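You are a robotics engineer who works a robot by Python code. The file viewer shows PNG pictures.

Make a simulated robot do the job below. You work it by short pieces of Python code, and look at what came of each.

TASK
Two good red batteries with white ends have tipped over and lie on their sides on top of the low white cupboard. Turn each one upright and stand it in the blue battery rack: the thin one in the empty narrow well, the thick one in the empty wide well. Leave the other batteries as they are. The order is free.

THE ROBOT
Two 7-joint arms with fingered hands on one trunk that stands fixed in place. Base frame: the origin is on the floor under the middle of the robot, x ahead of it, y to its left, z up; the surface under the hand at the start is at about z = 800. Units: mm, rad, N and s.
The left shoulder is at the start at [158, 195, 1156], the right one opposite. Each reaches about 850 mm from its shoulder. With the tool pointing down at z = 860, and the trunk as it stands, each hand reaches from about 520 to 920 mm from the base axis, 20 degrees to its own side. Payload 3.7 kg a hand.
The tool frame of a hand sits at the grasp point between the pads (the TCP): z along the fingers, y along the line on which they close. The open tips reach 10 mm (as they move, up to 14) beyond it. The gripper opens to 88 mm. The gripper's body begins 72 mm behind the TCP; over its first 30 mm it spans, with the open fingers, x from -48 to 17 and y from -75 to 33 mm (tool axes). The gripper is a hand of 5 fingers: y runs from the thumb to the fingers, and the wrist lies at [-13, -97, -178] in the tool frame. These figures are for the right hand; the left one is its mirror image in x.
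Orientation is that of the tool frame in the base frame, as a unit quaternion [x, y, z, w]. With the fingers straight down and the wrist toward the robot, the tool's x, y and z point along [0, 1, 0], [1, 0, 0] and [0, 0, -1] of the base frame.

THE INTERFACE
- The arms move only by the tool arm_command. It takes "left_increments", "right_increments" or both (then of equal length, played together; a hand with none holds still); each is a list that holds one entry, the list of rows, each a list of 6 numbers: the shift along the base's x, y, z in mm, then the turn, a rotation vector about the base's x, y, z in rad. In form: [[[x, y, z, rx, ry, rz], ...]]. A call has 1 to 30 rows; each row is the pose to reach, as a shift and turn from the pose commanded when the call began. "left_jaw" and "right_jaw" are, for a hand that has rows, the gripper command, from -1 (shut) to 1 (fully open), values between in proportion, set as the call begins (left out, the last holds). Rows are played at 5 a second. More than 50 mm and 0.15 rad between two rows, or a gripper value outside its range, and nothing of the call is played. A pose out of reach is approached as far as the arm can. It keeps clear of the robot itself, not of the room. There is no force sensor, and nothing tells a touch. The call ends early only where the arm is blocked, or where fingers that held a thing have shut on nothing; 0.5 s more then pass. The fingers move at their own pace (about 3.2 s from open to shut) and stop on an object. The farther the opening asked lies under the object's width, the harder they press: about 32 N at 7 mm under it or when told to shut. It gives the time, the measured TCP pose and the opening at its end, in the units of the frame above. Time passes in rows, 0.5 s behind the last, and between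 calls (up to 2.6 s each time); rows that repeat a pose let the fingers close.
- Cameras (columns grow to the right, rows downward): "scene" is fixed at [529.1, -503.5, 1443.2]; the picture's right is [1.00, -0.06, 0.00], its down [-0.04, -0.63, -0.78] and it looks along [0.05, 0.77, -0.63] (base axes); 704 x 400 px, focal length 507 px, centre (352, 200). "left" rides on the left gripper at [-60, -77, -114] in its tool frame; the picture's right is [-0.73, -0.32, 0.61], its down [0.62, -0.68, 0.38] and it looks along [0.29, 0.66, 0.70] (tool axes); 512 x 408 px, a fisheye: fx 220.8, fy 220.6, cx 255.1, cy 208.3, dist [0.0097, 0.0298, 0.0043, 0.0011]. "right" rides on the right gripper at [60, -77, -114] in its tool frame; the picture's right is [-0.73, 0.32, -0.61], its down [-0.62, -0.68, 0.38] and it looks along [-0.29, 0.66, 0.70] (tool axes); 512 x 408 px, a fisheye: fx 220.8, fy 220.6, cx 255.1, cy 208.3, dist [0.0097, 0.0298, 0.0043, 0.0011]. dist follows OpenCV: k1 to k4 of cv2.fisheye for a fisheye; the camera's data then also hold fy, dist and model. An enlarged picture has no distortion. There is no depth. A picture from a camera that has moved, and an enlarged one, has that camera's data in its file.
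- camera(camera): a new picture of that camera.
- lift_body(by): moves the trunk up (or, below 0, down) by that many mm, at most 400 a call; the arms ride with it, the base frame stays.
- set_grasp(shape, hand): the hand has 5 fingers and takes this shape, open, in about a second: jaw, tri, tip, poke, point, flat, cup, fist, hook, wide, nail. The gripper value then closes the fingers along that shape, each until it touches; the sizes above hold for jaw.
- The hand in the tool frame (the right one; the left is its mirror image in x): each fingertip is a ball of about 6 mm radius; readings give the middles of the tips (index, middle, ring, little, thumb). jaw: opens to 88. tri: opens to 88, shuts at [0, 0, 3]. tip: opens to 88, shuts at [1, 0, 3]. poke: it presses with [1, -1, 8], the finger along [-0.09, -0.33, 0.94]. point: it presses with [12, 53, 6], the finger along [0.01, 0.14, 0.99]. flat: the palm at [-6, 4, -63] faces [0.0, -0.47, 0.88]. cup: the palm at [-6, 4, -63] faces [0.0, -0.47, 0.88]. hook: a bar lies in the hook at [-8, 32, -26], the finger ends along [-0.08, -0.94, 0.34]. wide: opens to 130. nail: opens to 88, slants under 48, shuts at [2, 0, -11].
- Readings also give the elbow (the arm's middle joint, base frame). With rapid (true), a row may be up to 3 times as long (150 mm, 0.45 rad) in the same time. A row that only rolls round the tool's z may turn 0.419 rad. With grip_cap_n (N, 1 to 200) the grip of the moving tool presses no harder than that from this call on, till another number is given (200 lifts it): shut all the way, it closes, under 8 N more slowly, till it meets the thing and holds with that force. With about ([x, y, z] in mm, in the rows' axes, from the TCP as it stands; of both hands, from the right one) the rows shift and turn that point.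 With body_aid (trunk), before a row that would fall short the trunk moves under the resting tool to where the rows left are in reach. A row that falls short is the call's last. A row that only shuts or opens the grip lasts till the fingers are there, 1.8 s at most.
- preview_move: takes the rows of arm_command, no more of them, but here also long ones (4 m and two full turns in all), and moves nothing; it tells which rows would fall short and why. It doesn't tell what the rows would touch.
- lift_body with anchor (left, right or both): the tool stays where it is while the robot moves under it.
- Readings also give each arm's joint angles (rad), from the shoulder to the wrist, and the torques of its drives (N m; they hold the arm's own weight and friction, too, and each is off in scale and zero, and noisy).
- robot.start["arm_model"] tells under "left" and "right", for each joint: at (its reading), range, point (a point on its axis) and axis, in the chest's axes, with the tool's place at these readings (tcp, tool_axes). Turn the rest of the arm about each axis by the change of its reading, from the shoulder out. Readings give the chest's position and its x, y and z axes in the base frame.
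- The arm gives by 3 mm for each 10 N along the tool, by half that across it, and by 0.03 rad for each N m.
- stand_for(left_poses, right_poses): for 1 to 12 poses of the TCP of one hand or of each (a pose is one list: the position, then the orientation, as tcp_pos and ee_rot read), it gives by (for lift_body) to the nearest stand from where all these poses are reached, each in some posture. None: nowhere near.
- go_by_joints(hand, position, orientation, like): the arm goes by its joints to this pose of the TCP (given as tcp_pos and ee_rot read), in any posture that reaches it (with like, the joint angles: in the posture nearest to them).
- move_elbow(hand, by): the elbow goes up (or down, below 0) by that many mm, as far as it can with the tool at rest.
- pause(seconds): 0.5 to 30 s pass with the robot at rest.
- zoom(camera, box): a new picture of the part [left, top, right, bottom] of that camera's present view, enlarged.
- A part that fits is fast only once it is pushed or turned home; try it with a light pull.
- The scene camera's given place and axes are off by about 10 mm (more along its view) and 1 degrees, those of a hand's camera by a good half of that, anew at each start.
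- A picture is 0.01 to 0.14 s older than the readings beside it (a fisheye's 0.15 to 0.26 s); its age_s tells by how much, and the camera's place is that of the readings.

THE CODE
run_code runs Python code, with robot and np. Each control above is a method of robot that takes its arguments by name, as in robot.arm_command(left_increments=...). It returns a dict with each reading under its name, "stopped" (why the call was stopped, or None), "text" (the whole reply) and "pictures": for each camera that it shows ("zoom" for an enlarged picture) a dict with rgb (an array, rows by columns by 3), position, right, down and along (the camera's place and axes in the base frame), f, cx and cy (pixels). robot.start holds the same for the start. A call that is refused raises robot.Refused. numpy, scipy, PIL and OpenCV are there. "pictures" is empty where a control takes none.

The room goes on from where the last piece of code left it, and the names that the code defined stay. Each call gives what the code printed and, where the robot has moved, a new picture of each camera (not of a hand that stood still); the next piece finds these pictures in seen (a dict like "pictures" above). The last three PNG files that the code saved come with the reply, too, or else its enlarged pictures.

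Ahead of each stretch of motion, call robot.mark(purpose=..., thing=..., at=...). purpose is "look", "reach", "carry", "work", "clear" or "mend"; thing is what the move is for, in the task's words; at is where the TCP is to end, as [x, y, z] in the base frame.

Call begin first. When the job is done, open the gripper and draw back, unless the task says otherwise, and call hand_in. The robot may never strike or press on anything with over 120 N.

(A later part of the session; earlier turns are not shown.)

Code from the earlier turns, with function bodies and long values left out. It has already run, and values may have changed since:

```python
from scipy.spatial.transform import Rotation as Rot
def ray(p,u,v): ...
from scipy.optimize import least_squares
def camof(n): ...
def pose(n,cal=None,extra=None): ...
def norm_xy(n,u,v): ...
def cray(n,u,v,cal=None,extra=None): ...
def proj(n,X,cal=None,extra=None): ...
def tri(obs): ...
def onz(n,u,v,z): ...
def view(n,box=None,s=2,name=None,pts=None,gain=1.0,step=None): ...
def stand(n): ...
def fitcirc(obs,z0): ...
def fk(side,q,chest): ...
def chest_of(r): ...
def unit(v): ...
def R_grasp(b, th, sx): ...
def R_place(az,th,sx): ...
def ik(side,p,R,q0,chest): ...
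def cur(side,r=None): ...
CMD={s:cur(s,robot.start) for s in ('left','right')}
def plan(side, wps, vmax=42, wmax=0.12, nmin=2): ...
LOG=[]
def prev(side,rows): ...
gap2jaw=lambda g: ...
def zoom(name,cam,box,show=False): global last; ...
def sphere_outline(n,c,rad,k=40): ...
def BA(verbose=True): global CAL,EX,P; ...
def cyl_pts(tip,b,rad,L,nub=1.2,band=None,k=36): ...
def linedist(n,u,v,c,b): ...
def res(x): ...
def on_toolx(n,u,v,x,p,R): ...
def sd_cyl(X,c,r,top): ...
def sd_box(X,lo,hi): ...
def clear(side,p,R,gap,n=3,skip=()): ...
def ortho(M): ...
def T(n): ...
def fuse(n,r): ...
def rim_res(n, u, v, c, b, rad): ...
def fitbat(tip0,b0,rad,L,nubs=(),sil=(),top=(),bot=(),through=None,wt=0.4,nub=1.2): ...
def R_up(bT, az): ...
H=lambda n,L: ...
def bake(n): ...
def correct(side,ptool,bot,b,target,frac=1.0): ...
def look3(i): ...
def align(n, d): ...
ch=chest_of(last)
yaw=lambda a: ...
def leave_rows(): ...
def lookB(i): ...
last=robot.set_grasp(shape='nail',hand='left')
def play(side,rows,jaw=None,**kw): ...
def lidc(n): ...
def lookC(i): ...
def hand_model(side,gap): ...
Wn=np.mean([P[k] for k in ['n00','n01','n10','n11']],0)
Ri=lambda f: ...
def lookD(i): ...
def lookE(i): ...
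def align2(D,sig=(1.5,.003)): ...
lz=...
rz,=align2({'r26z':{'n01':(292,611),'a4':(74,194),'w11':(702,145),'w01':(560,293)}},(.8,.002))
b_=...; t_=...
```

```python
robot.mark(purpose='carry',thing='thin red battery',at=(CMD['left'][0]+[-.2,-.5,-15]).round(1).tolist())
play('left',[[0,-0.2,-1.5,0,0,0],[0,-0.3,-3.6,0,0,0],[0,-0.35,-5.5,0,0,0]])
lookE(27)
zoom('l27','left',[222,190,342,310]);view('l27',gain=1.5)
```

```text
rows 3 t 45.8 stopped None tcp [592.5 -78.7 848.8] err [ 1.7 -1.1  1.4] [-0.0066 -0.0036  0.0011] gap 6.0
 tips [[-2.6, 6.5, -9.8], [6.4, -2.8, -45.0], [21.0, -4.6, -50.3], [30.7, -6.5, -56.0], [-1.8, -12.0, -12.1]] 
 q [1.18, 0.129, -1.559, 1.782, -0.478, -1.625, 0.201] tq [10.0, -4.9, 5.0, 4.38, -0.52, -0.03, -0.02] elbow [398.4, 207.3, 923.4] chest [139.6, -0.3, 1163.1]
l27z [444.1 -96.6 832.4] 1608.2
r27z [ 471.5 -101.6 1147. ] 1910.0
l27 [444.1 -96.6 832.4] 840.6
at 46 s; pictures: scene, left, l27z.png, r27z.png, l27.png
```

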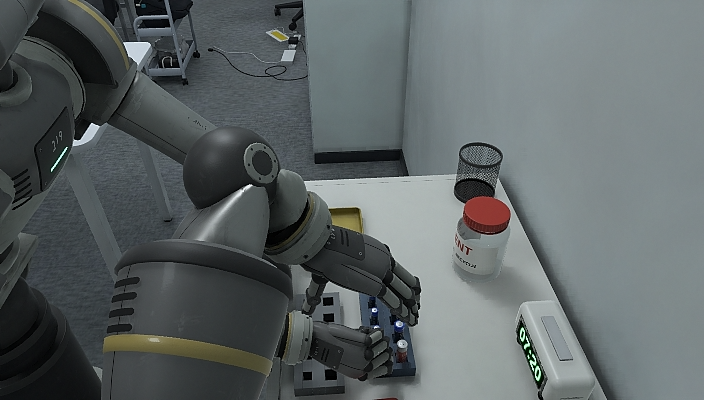

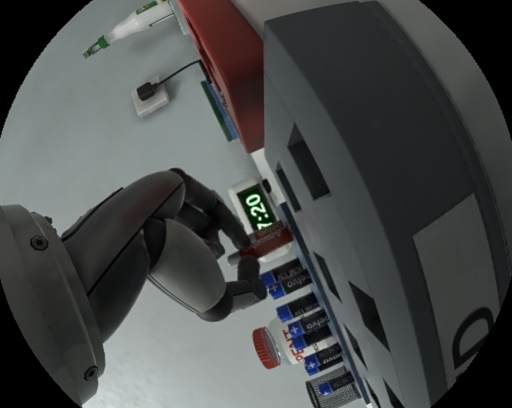

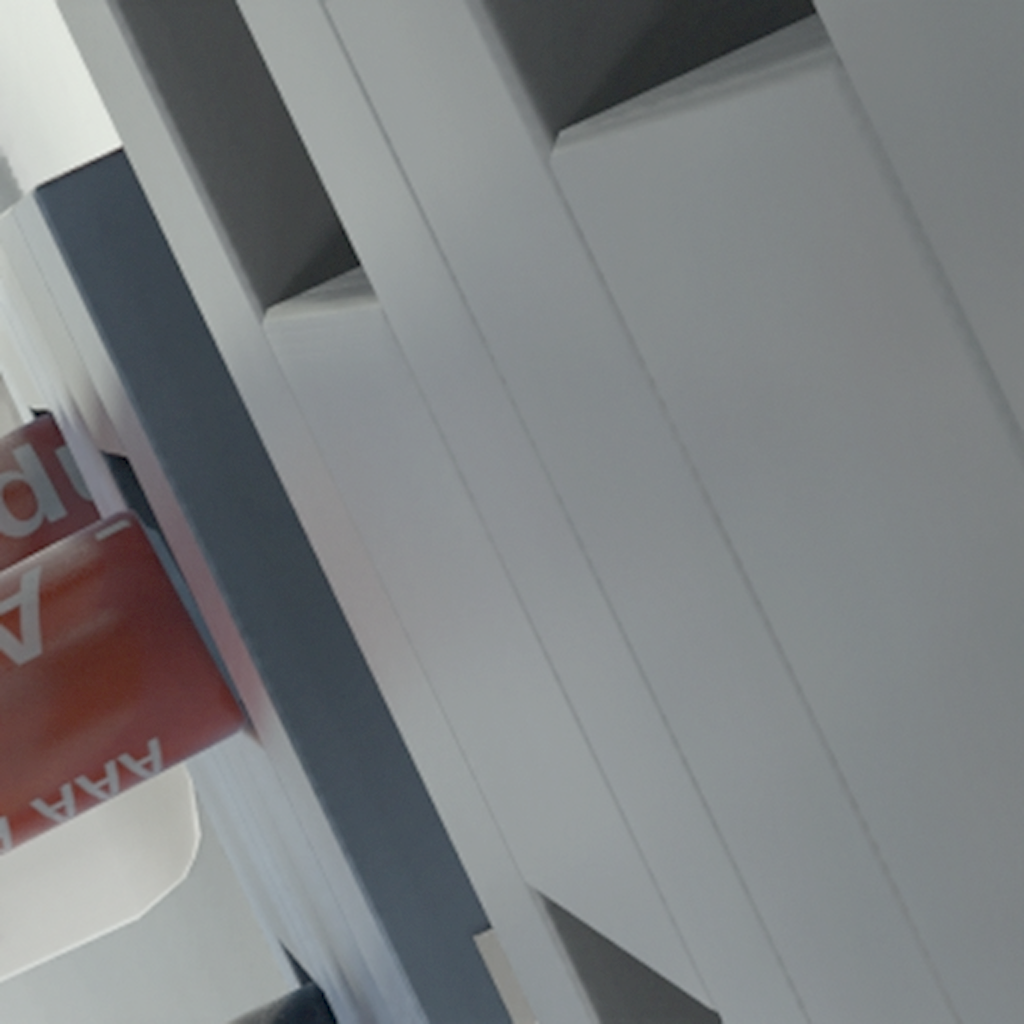

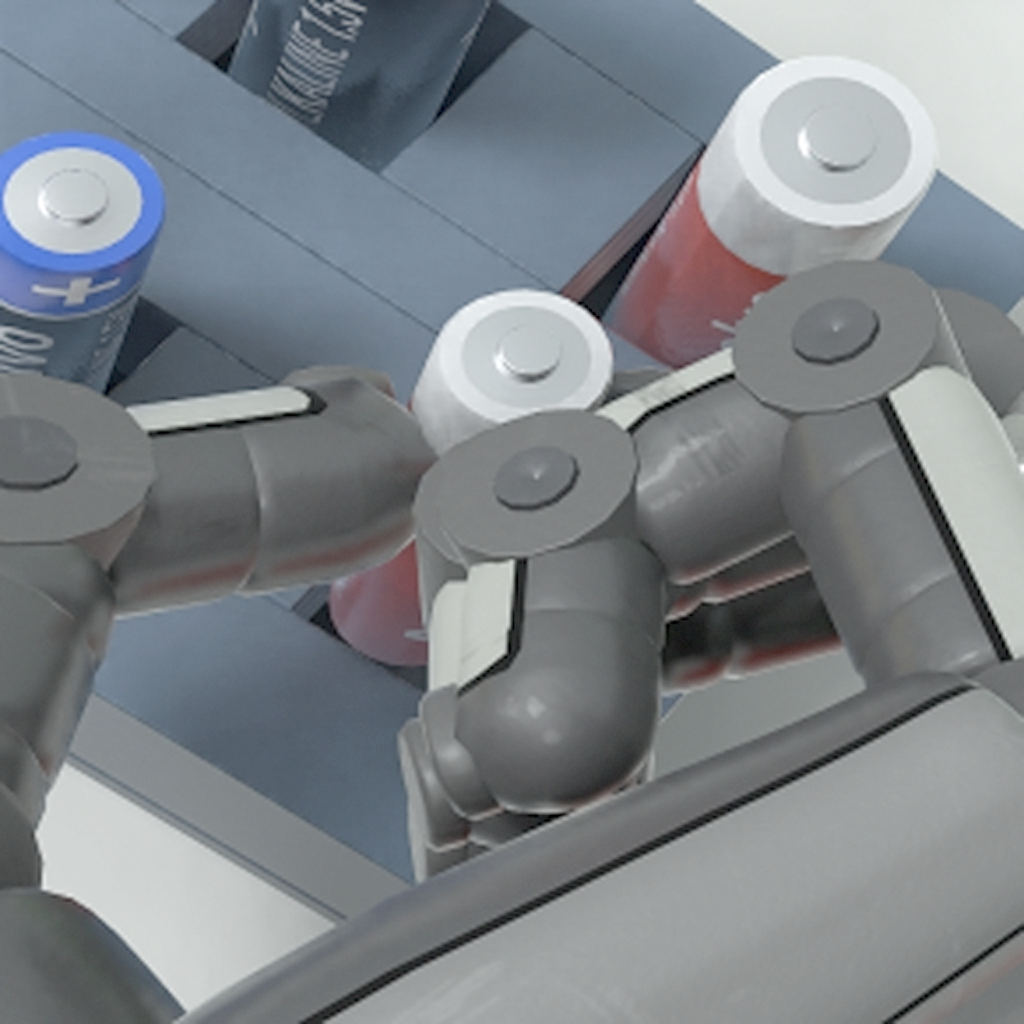

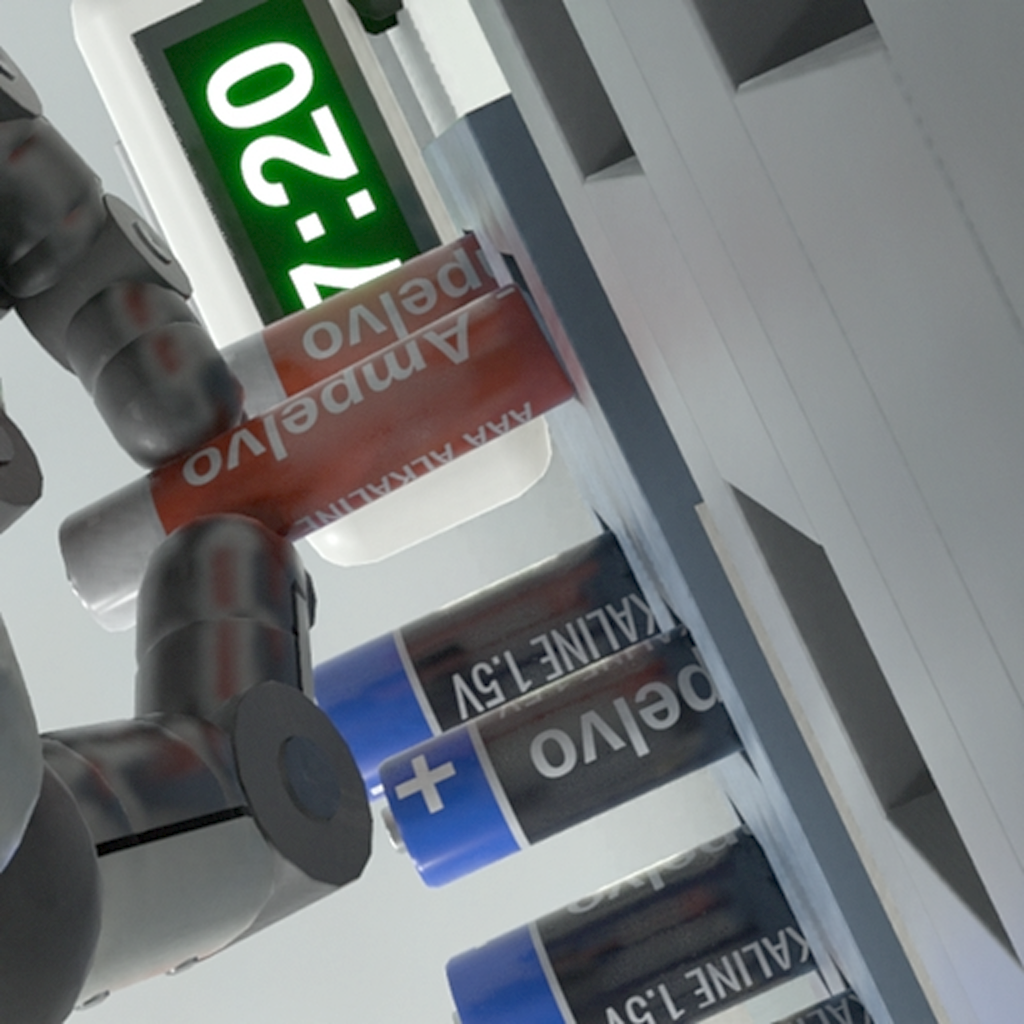

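```python
fuse('l27',last)
zoom('l27y','left',[268,212,308,252]);fuse('l27y',last);view('l27y',gain=2.0)
lz,lw=align2({'l27z':{'A':(34,191),'n00':(126,458),'n10':(100,452),'w00':(50,411)},'l27':{'A':(465,115),'B':(423,150)}})
rz,=align2({'r27z':{'n01':(292,611),'a4':(74,194),'w11':(702,145),'w01':(560,293)}},(.8,.002))
t_,b_=fitbat(Wn+[2,1,46],unit([.04,.03,1]),5.1,44.2,nubs=H(rz,[(529,351)]),
  sil=H(lz,[(5,568),(105,517),(5,849),(230,735)])+H(rz,[(331,595)])+H(lw,[(150,472),(300,393),(320,533),(450,466)]),
  top=H(rz,[(527,289)])+H(lw,[(59,535)]),bot=H(lz,[(190,622),(160,558),(225,688)])+H(rz,[(407,667),(356,651),(329,612)]))
print('tip',t_,'axis',b_,'foot-well',t_-44.2*b_-Wn,pose(lz)[0])
print([(P[k]-Wn).round(1) for k in ['n00','n01','n10','n11']])
view(lw,pts=np.r_[proj(lw,cyl_pts(t_,b_,5.1,44.2)),proj(lw,[P[k] for k in ['n00','n01','n10','n11']])],gain=1.7)
view(rz,pts=np.r_[proj(rz,cyl_pts(t_,b_,5.1,44.2)),proj(rz,[P[k] for k in ['n00','n01','n10','n11']])],gain=1.7)
```

```text
l27y [444.1 -96.6 832.4] 1910.0
['l27z', 'l27'] nudge [ 0.665 -0.538  0.8    0.002 -0.002 -0.002] res px [-1.  1.  3. -1. -1. -1.  1.  0. -1.  1. -5. -0.]
['r27z'] nudge [ 0.079 -0.26   0.181  0.001  0.    -0.   ] res px [ 1. -0. -1.  0. -2. -0.  2.  1.]
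fit res [ 0.24 -0.04  0.09  0.2   0.12 -0.02  0.1  -0.26  0.18  0.12  0.42  0.47  0.04 -0.24  0.11 -0.06  0.17  0.05 -0.05  0.04]
tip [585.40793866 -80.52780224 862.35363957] axis [0.08978474 0.06393887 0.9939067 ] foot-well [-1.67250554  0.89985702  0.02016818] [444.59605854 -98.74197089 829.40510703]
[array([-6.3, -6.4, -0. ]), array([-6.3,  6.3,  0. ]), array([ 6.3, -6.5, -0. ]), array([6.3, 6.5, 0. ])]
at 46 s; pictures: l27y.png, l27x.png, r27zx.png
```

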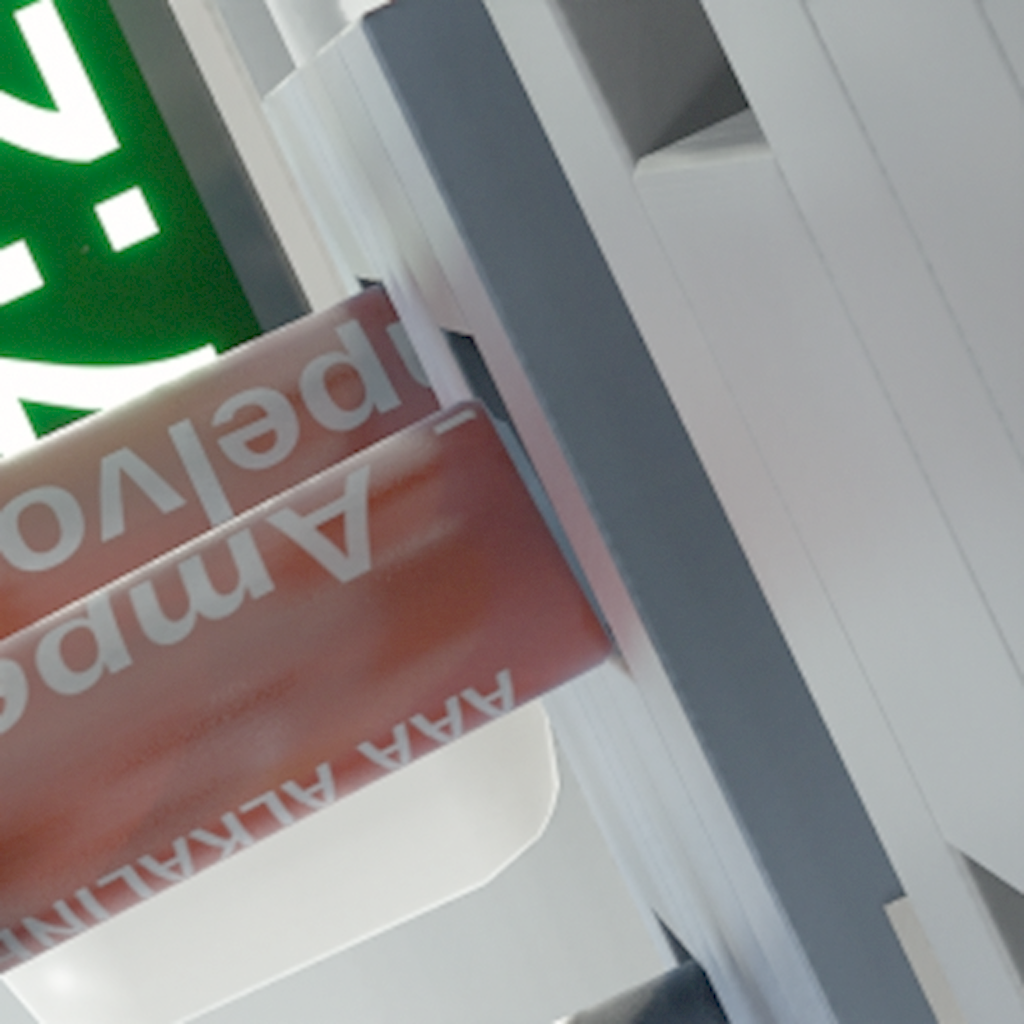

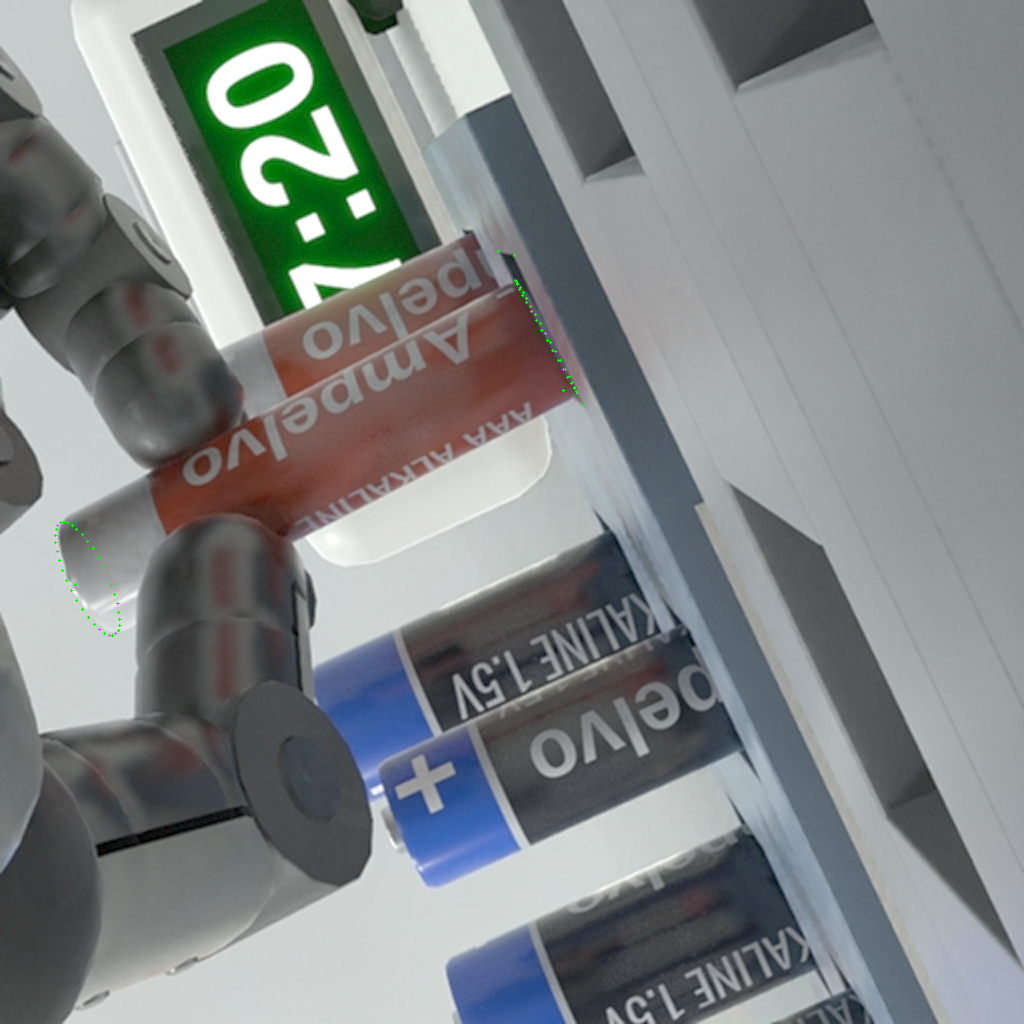

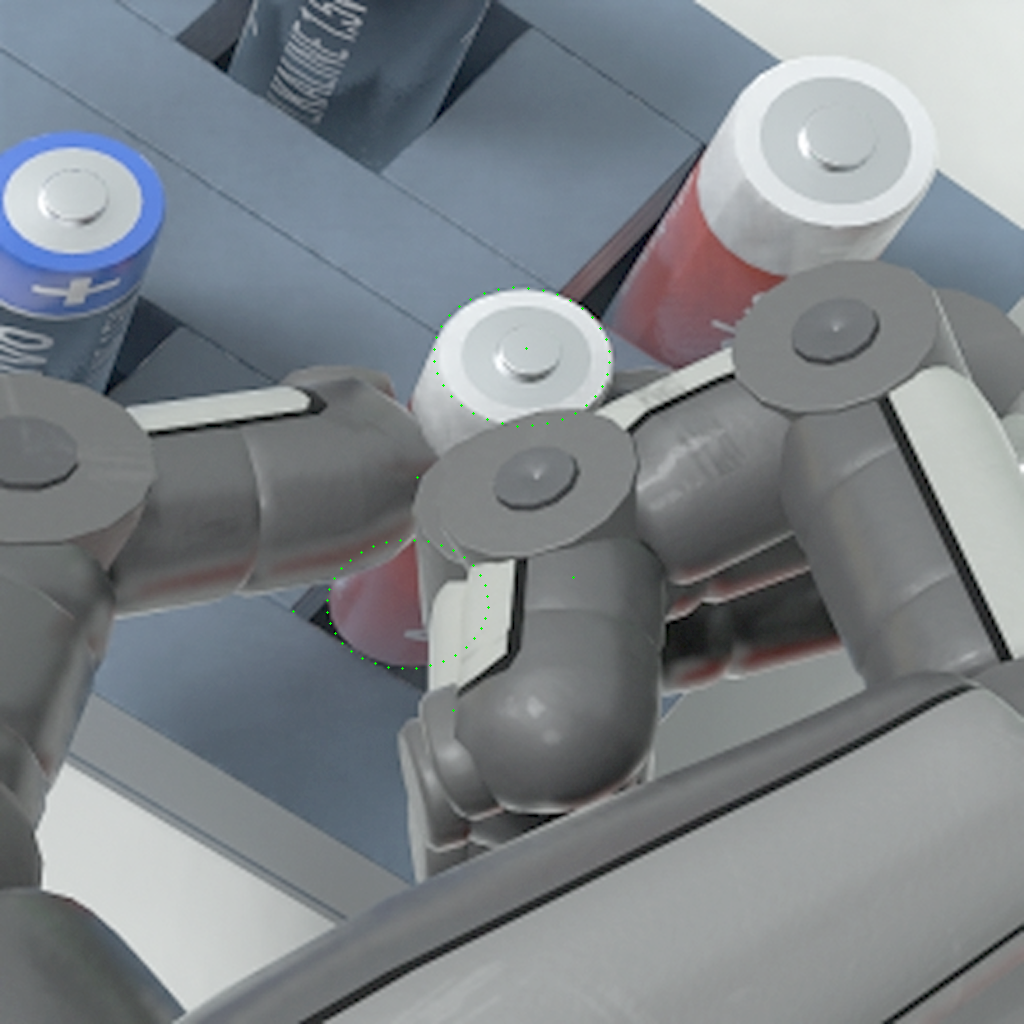

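```python
# hand position from: hand camera (y,z of the pinch point) and right camera (little finger's disc)
disc={23:(657,401),24:(609,441),25:(592,446),26:(563,441),27:(537,477)}
cmd={23:np.zeros(3)};cmd[24]=np.array([1.2,2,-9]);cmd[25]=cmd[24]+[-1.2,1,0];cmd[26]=cmd[25]+[-1,.4,2.8];cmd[27]=cmd[26]+[0,-.35,-5.5]
pinT=np.array([-2.5,-2.3,-9.0]);discT=np.array([37.5,-3,-42.])
def handpos(i):
    lz,rz=f'l{i}zx',f'r{i}zx'
    o,Rcam=pose(lz);ot,Rct=pose(T(f'l{i}z'));Rt=Rcam@Rct.T
    d=unit(Rt@(pinT-ot));o2,d2=cray(rz,disc[i][0]/2,disc[i][1]/2);o2=o2-CMD['left'][1]@(discT-pinT)
    M1=np.eye(3)-np.outer(d,d);M2=np.eye(3)-np.outer(d2,d2)
    return np.linalg.solve(4*M1+M2,4*M1@o+M2@o2)
h0=handpos(23)
for i in disc:print(i,(handpos(i)-h0).round(2),'minus cmd',(handpos(i)-h0-cmd[i]).round(2))
for r in LOG[-5:]:print(r['t'],r['left_joint angles'],r['left_joint torques'])
q=np.array(last['left_joint angles']);p_,R_,_=fk('left',q,ch)
J=np.array([np.r_[(fk('left',q+1e-4*e,ch)[0]-p_),Rot.from_matrix(fk('left',q+1e-4*e,ch)[1]@R_.T).as_rotvec()]/1e-4 for e in np.eye(7)]).T;print(J.round(2))
print((np.linalg.pinv(J)[:,:3]*1000).round(2))
```

```text
23 [0. 0. 0.] minus cmd [0. 0. 0.]
24 [  1.07   0.98 -12.04] minus cmd [-0.13 -1.02 -3.04]
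25 [  0.84   1.53 -13.71] minus cmd [ 0.84 -1.47 -4.71]
26 [ -0.48   2.77 -11.65] minus cmd [ 0.52 -0.63 -5.45]
27 [ -1.66   2.83 -15.4 ] minus cmd [-0.66 -0.22 -3.7 ]
42.8 [1.199, 0.119, -1.55, 1.794, -0.459, -1.642, 0.183] [11.23, -4.69, 5.49, 4.99, -0.77, 0.03, -0.05]
43.6 [1.187, 0.126, -1.555, 1.777, -0.471, -1.623, 0.199] [10.24, -3.32, 5.37, 4.69, -0.28, -0.1, -0.02]
44.0 [1.185, 0.127, -1.555, 1.785, -0.471, -1.627, 0.197] [10.33, -3.51, 5.06, 4.61, -0.6, -0.12, -0.09]
44.7 [1.185, 0.129, -1.553, 1.792, -0.471, -1.634, 0.192] [11.25, -3.86, 5.73, 5.41, -0.81, -0.07, -0.12]
45.8 [1.18, 0.129, -1.559, 1.782, -0.478, -1.625, 0.201] [10.0, -4.9, 5.0, 4.38, -0.52, -0.03, -0.02]
[[ 307.    196.7   226.76 -205.54  -73.6    25.53   -7.48]
 [   0.    525.72   78.41 -191.84   -8.3  -200.44  -19.51]
 [ 433.98 -188.8   250.94  199.78 -185.15    2.53  -24.5 ]
 [  -0.      0.69   -0.72   -0.69    0.05   -0.28   -0.96]
 [  -1.      0.     -0.13   -0.01    1.     -0.05    0.01]
 [  -0.      0.72    0.69   -0.72   -0.07   -0.96    0.28]]
[[ 1.01 -0.02  1.08]
 [-0.04  2.99  0.02]
 [ 1.04  0.02  1.06]
 [-2.4   2.87  2.25]
 [ 1.24  0.02  1.2 ]
 [ 2.51  0.12 -1.55]
 [ 0.25  0.05 -1.87]]
at 46 s; pictures: none, as the robot has not moved
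```

```python
robot.mark(purpose='mend',thing='thin red battery',at=(CMD['left'][0]+[1.4,-.6,3.3]).round(1).tolist())
play('left',[[0.3,-0.2,4.5,0,0,0],[1.4,-0.6,6.5,0,0,0],[1.4,-0.6,4.6,0,0,0],[1.4,-0.6,3.3,0,0,0]])
lookE(28)
zoom('l28','left',[222,190,342,310]);fuse('l28',last);view('l28',gain=1.5)
```

```text
rows 4 t 46.8 stopped None tcp [593.8 -77.  850.8] err [1.6 1.2 0.1] [-0.0057 -0.0062  0.0013] gap 5.5
 tips [[-2.6, 6.5, -9.8], [6.4, -2.8, -45.0], [21.0, -4.6, -50.3], [30.7, -6.5, -56.0], [-0.5, -11.4, -11.3]] 
 q [1.196, 0.127, -1.564, 1.784, -0.464, -1.63, 0.206] tq [11.35, -4.11, 5.52, 4.81, -0.62, -0.1, -0.08] elbow [403.2, 209.2, 929.6] chest [139.2, 0.5, 1162.2]
l28z [446.2 -98.  835.8] 1608.2
r28z [ 471.6 -101.7 1147.1] 1910.0
l28 [446.2 -98.  835.8] 840.6
at 47 s; pictures: scene, left, l28z.png, r28z.png, l28.png
```

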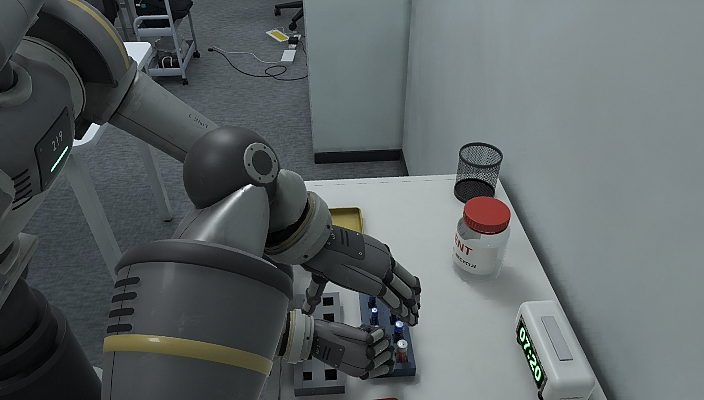

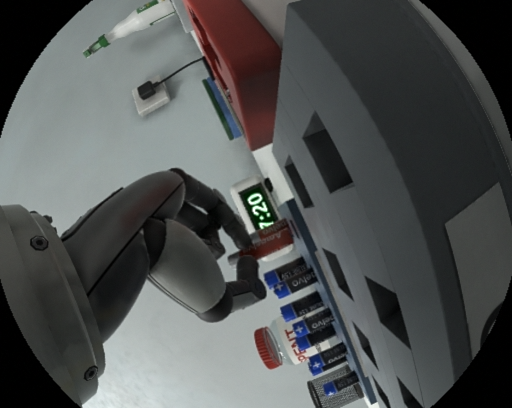

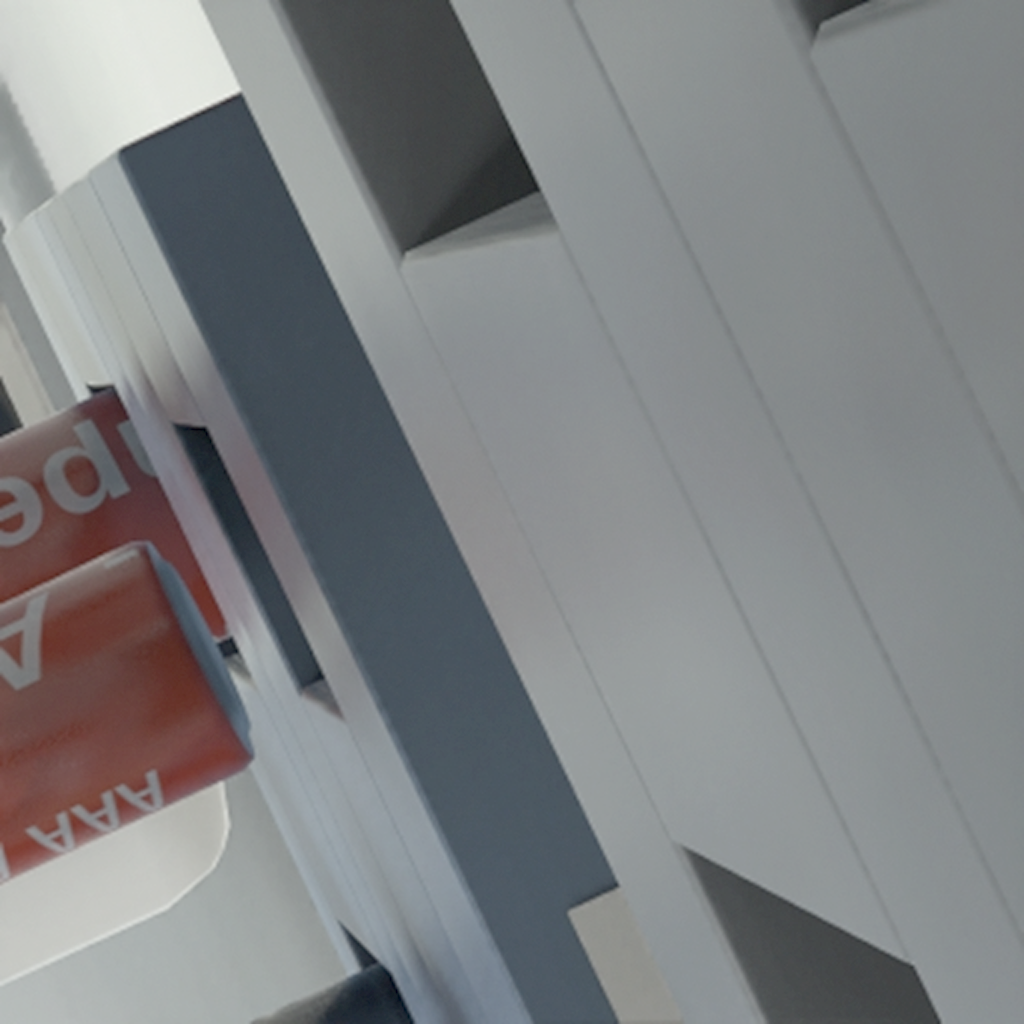

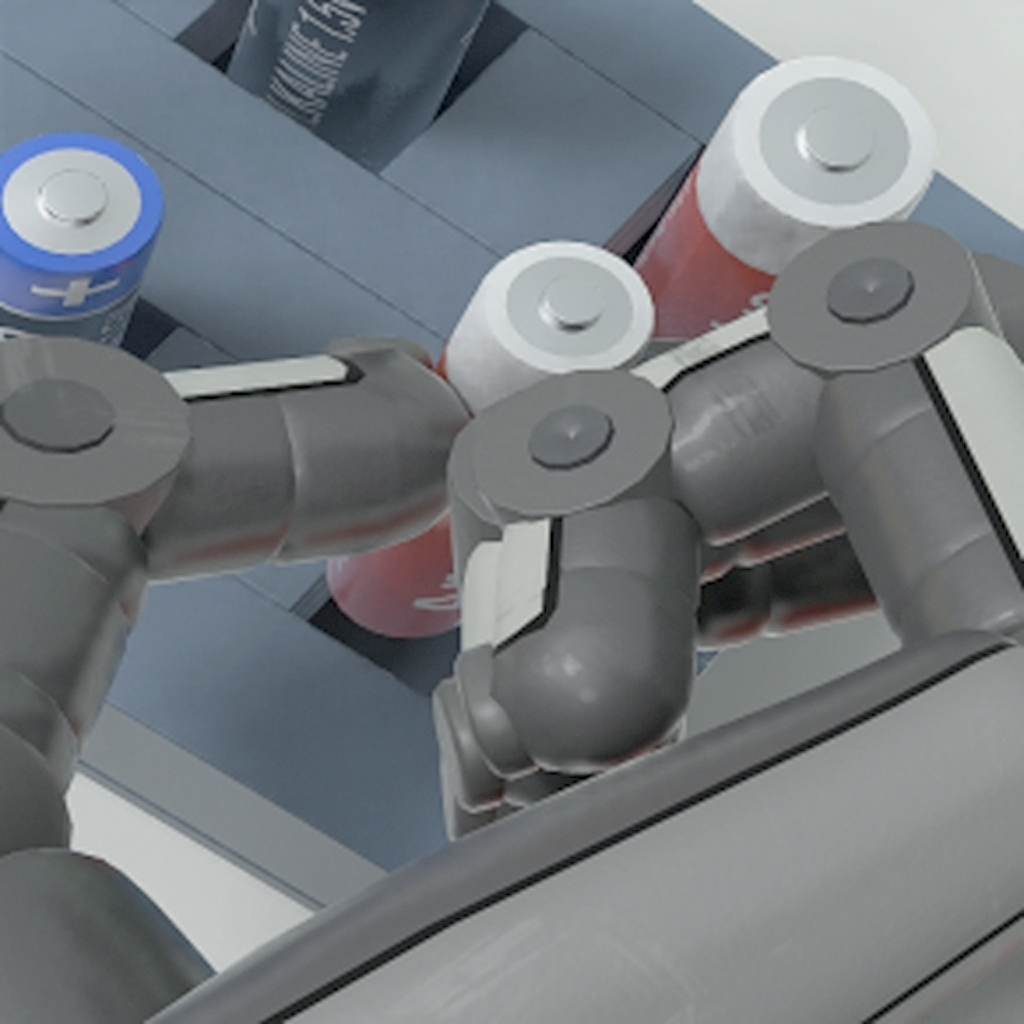

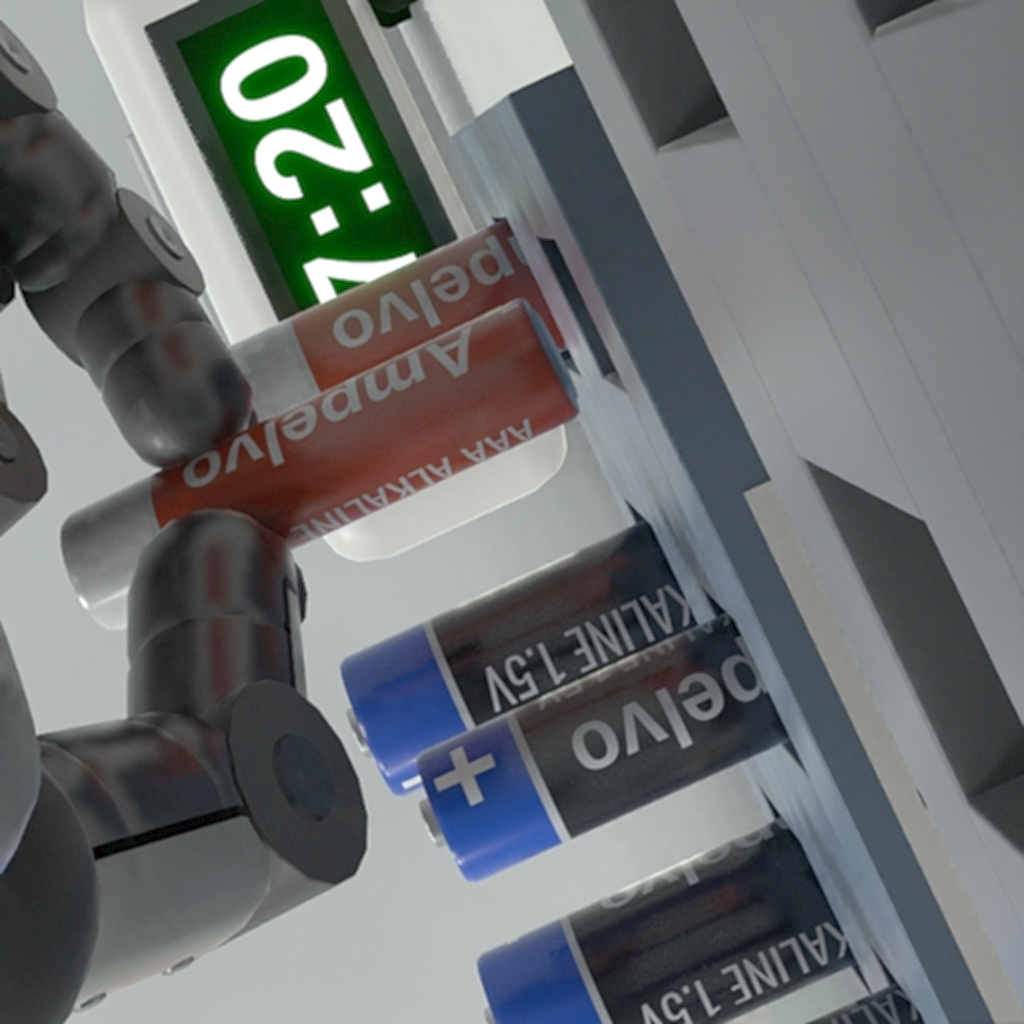

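```python
lz,lw=align2({'l28z':{'A':(119,153),'B':(2,234),'n00':(206,427),'n10':(172,423),'n11':(298,693),'n01':(346,723),'w00':(114,387)},'l28':{'A':(509,95),'B':(446,139)}})
rz,=align2({'r28z':{'n01':(291,612),'a4':(73,195),'w11':(701,146)}},(.8,.002))
t_,b_=fitbat(Wn+[4,1,48],unit([.1,.03,1]),5.1,44.2,nubs=H(rz,[(572,301)]),
  sil=H(lz,[(5,602),(115,549),(5,881),(235,775)])+H(rz,[(328,565)])+H(lw,[(152,475),(310,398),(320,540),(450,478)]),
  top=H(rz,[(568,240)])+H(lw,[(61,535)]),bot=H(lz,[(188,655),(165,590),(225,722)])+H(rz,[(405,639),(354,622),(327,582)]))
print('tip',t_,'axis',b_,'foot-well',t_-44.2*b_-Wn,pose(lz)[0])
disc[28]=(570,436);cmd[28]=cmd[27]+[1.4,-.6,3.3]
print((handpos(28)-h0).round(2),'minus cmd',(handpos(28)-h0-cmd[28]).round(2))
Rt=CMD['left'][1]
for i,(tt,bb) in {24:([585.97,-83.64,863.4],[.0375,.035,.9987]),26:([584.23,-81.71,864.19],[.0319,.0427,.9986]),27:([585.41,-80.53,862.35],[.0898,.0639,.9939]),28:(t_,b_)}.items():
    c=Rt.T@(np.array(tt)-handpos(i));bb=Rt.T@bb;print(i,'axis offset at pinch (tool)',(c-bb*(c@bb)).round(2),'tip dist',round(c@bb,1),bb.round(3))
view(lw,pts=np.r_[proj(lw,cyl_pts(t_,b_,5.1,44.2)),proj(lw,[P[k] for k in ['n00','n01','n10','n11']])],gain=1.7)
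view(rz,pts=np.r_[proj(rz,cyl_pts(t_,b_,5.1,44.2)),proj(rz,[P[k] for k in ['n00','n01','n10','n11']])],gain=1.7)
```

```text
['l28z', 'l28'] nudge [ 0.207 -0.482  1.912  0.003 -0.002 -0.002] res px [-1.  1. -2. -1.  3.  1. -0.  1. -0.  1. -0. -3.  2. -1. -1.  1.  0. -1.]
['r28z'] nudge [ 0.019 -0.228  0.248  0.001  0.    -0.001] res px [ 2. -0. -0.  0. -1. -0.]
fit res [ 0.22  0.03  0.09  0.09  0.05  0.02  0.14 -0.19  0.17  0.13  0.2   0.18  0.16 -0.38 -0.1   0.33  0.12  0.01 -0.03  0.1 ]
tip [588.13565926 -80.64283202 866.59436881] axis [0.14523971 0.03703409 0.98870314] foot-well [-1.39589422  1.97401834  4.49089449] [447.40635384 -98.77405088 832.43058548]
[  0.33   2.68 -12.36] minus cmd [-0.07  0.23 -3.96]
24 axis offset at pinch (tool) [0.69 1.66 2.07] tip dist 12.3 [ 0.946  0.012 -0.324]
26 axis offset at pinch (tool) [0.67 1.56 1.98] tip dist 12.7 [ 0.946  0.003 -0.323]
27 axis offset at pinch (tool) [0.94 1.89 3.53] tip dist 15.0 [ 0.963  0.022 -0.267]
28 axis offset at pinch (tool) [0.78 1.39 3.6 ] tip dist 16.5 [ 0.968  0.077 -0.24 ]
at 47 s; pictures: l28x.png, r28zx.png
```

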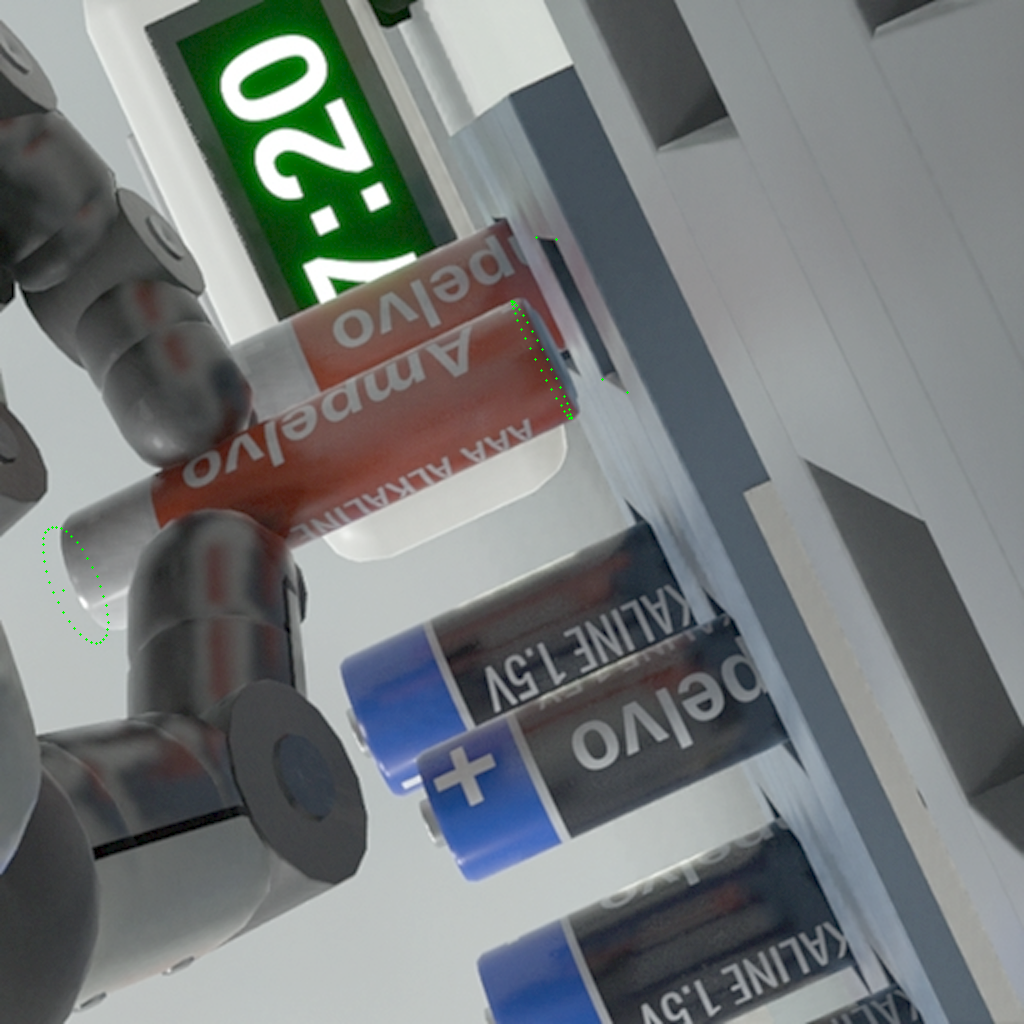

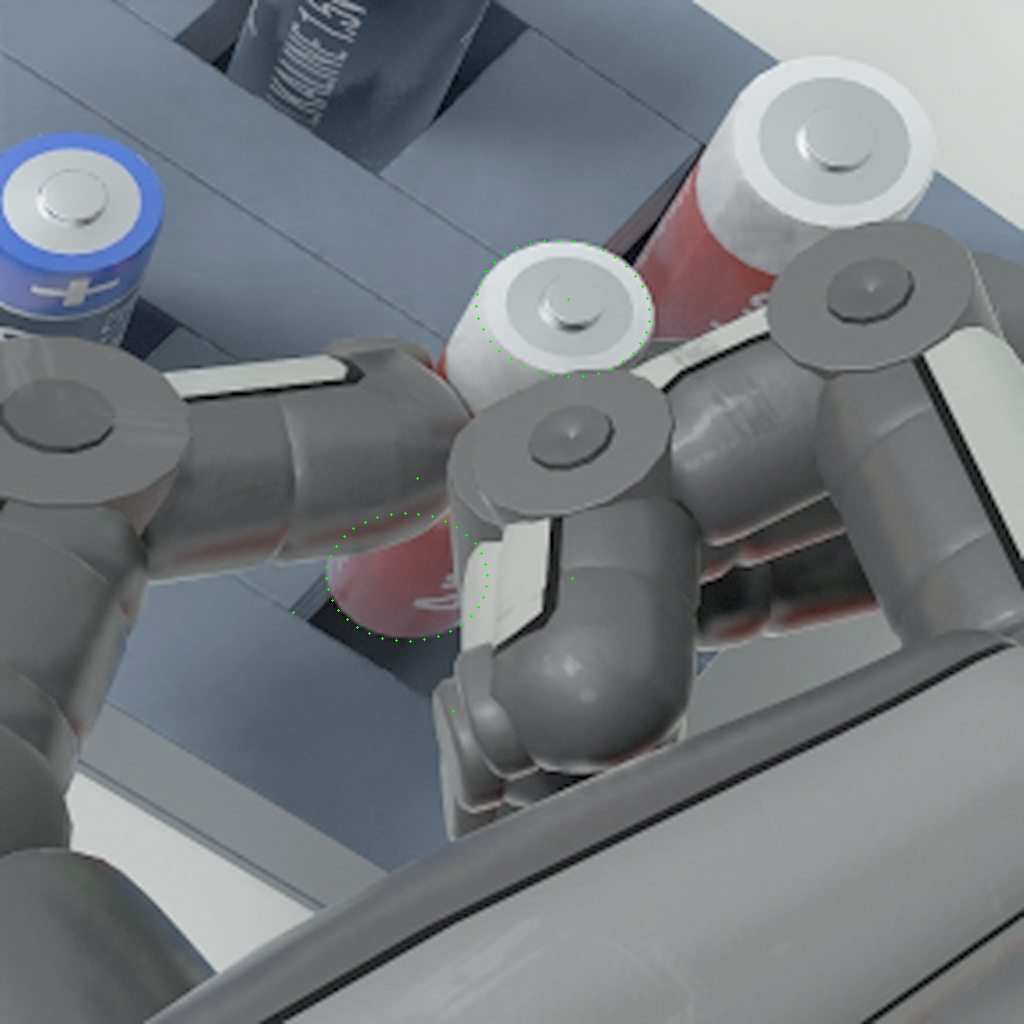

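```python
def foot(lz,rz,lc,rb):
    # foot centre from its centre in the hand camera and its rim in the right camera
    def res(x):
        o,d=cray(lz,lc[0]/2,lc[1]/2)
        return np.r_[2*np.cross(d,x-o),[rim_res(n,u,v,x,b_,4.95) for n,u,v in H(rz,rb)]]
    s=least_squares(res,Wn+[0,0,2.],diff_step=1e-4);print('foot-well',(s.x-Wn).round(2),s.fun.round(2));return s.x
f_=foot(lz,rz,(199,651),[(405,639),(354,622),(327,582)])
D=Wn+[0.3,-0.1,1.4]-f_;print(D)
assert np.abs(D).max()<3
play('left',[np.r_[D*[.7,.7,.5],0,0,0],np.r_[D,0,0,0]])
lookE(29)
zoom('l29','left',[222,190,342,310]);fuse('l29',last);view('l29',gain=1.5)
```

```text
foot-well [-1.18  2.1   3.71] [ 0.    0.    0.01  0.03 -0.05  0.04]
[ 1.47882851 -2.19670158 -2.31217759]
rows 2 t 47.5 stopped None tcp [594.9 -79.1 849.4] err [1.2 1.3 1. ] [-0.0066 -0.0036  0.0011] gap 5.5
 tips [[-2.6, 6.5, -9.8], [6.4, -2.8, -45.0], [21.0, -4.6, -50.3], [30.7, -6.5, -56.0], [-0.5, -11.4, -11.3]] 
 q [1.192, 0.122, -1.564, 1.768, -0.466, -1.623, 0.209] tq [11.09, -4.63, 5.68, 5.05, -0.76, -0.01, -0.08] elbow [400.3, 206.3, 928.4] chest [139.1, 0.5, 1162.2]
l29z [ 447.5 -100.8  834.7] 1608.2
r29z [ 471.5 -101.7 1147.2] 1910.0
l29 [ 447.5 -100.8  834.7] 840.6
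at 48 s; pictures: scene, l29z.png, r29z.png, l29.png
```

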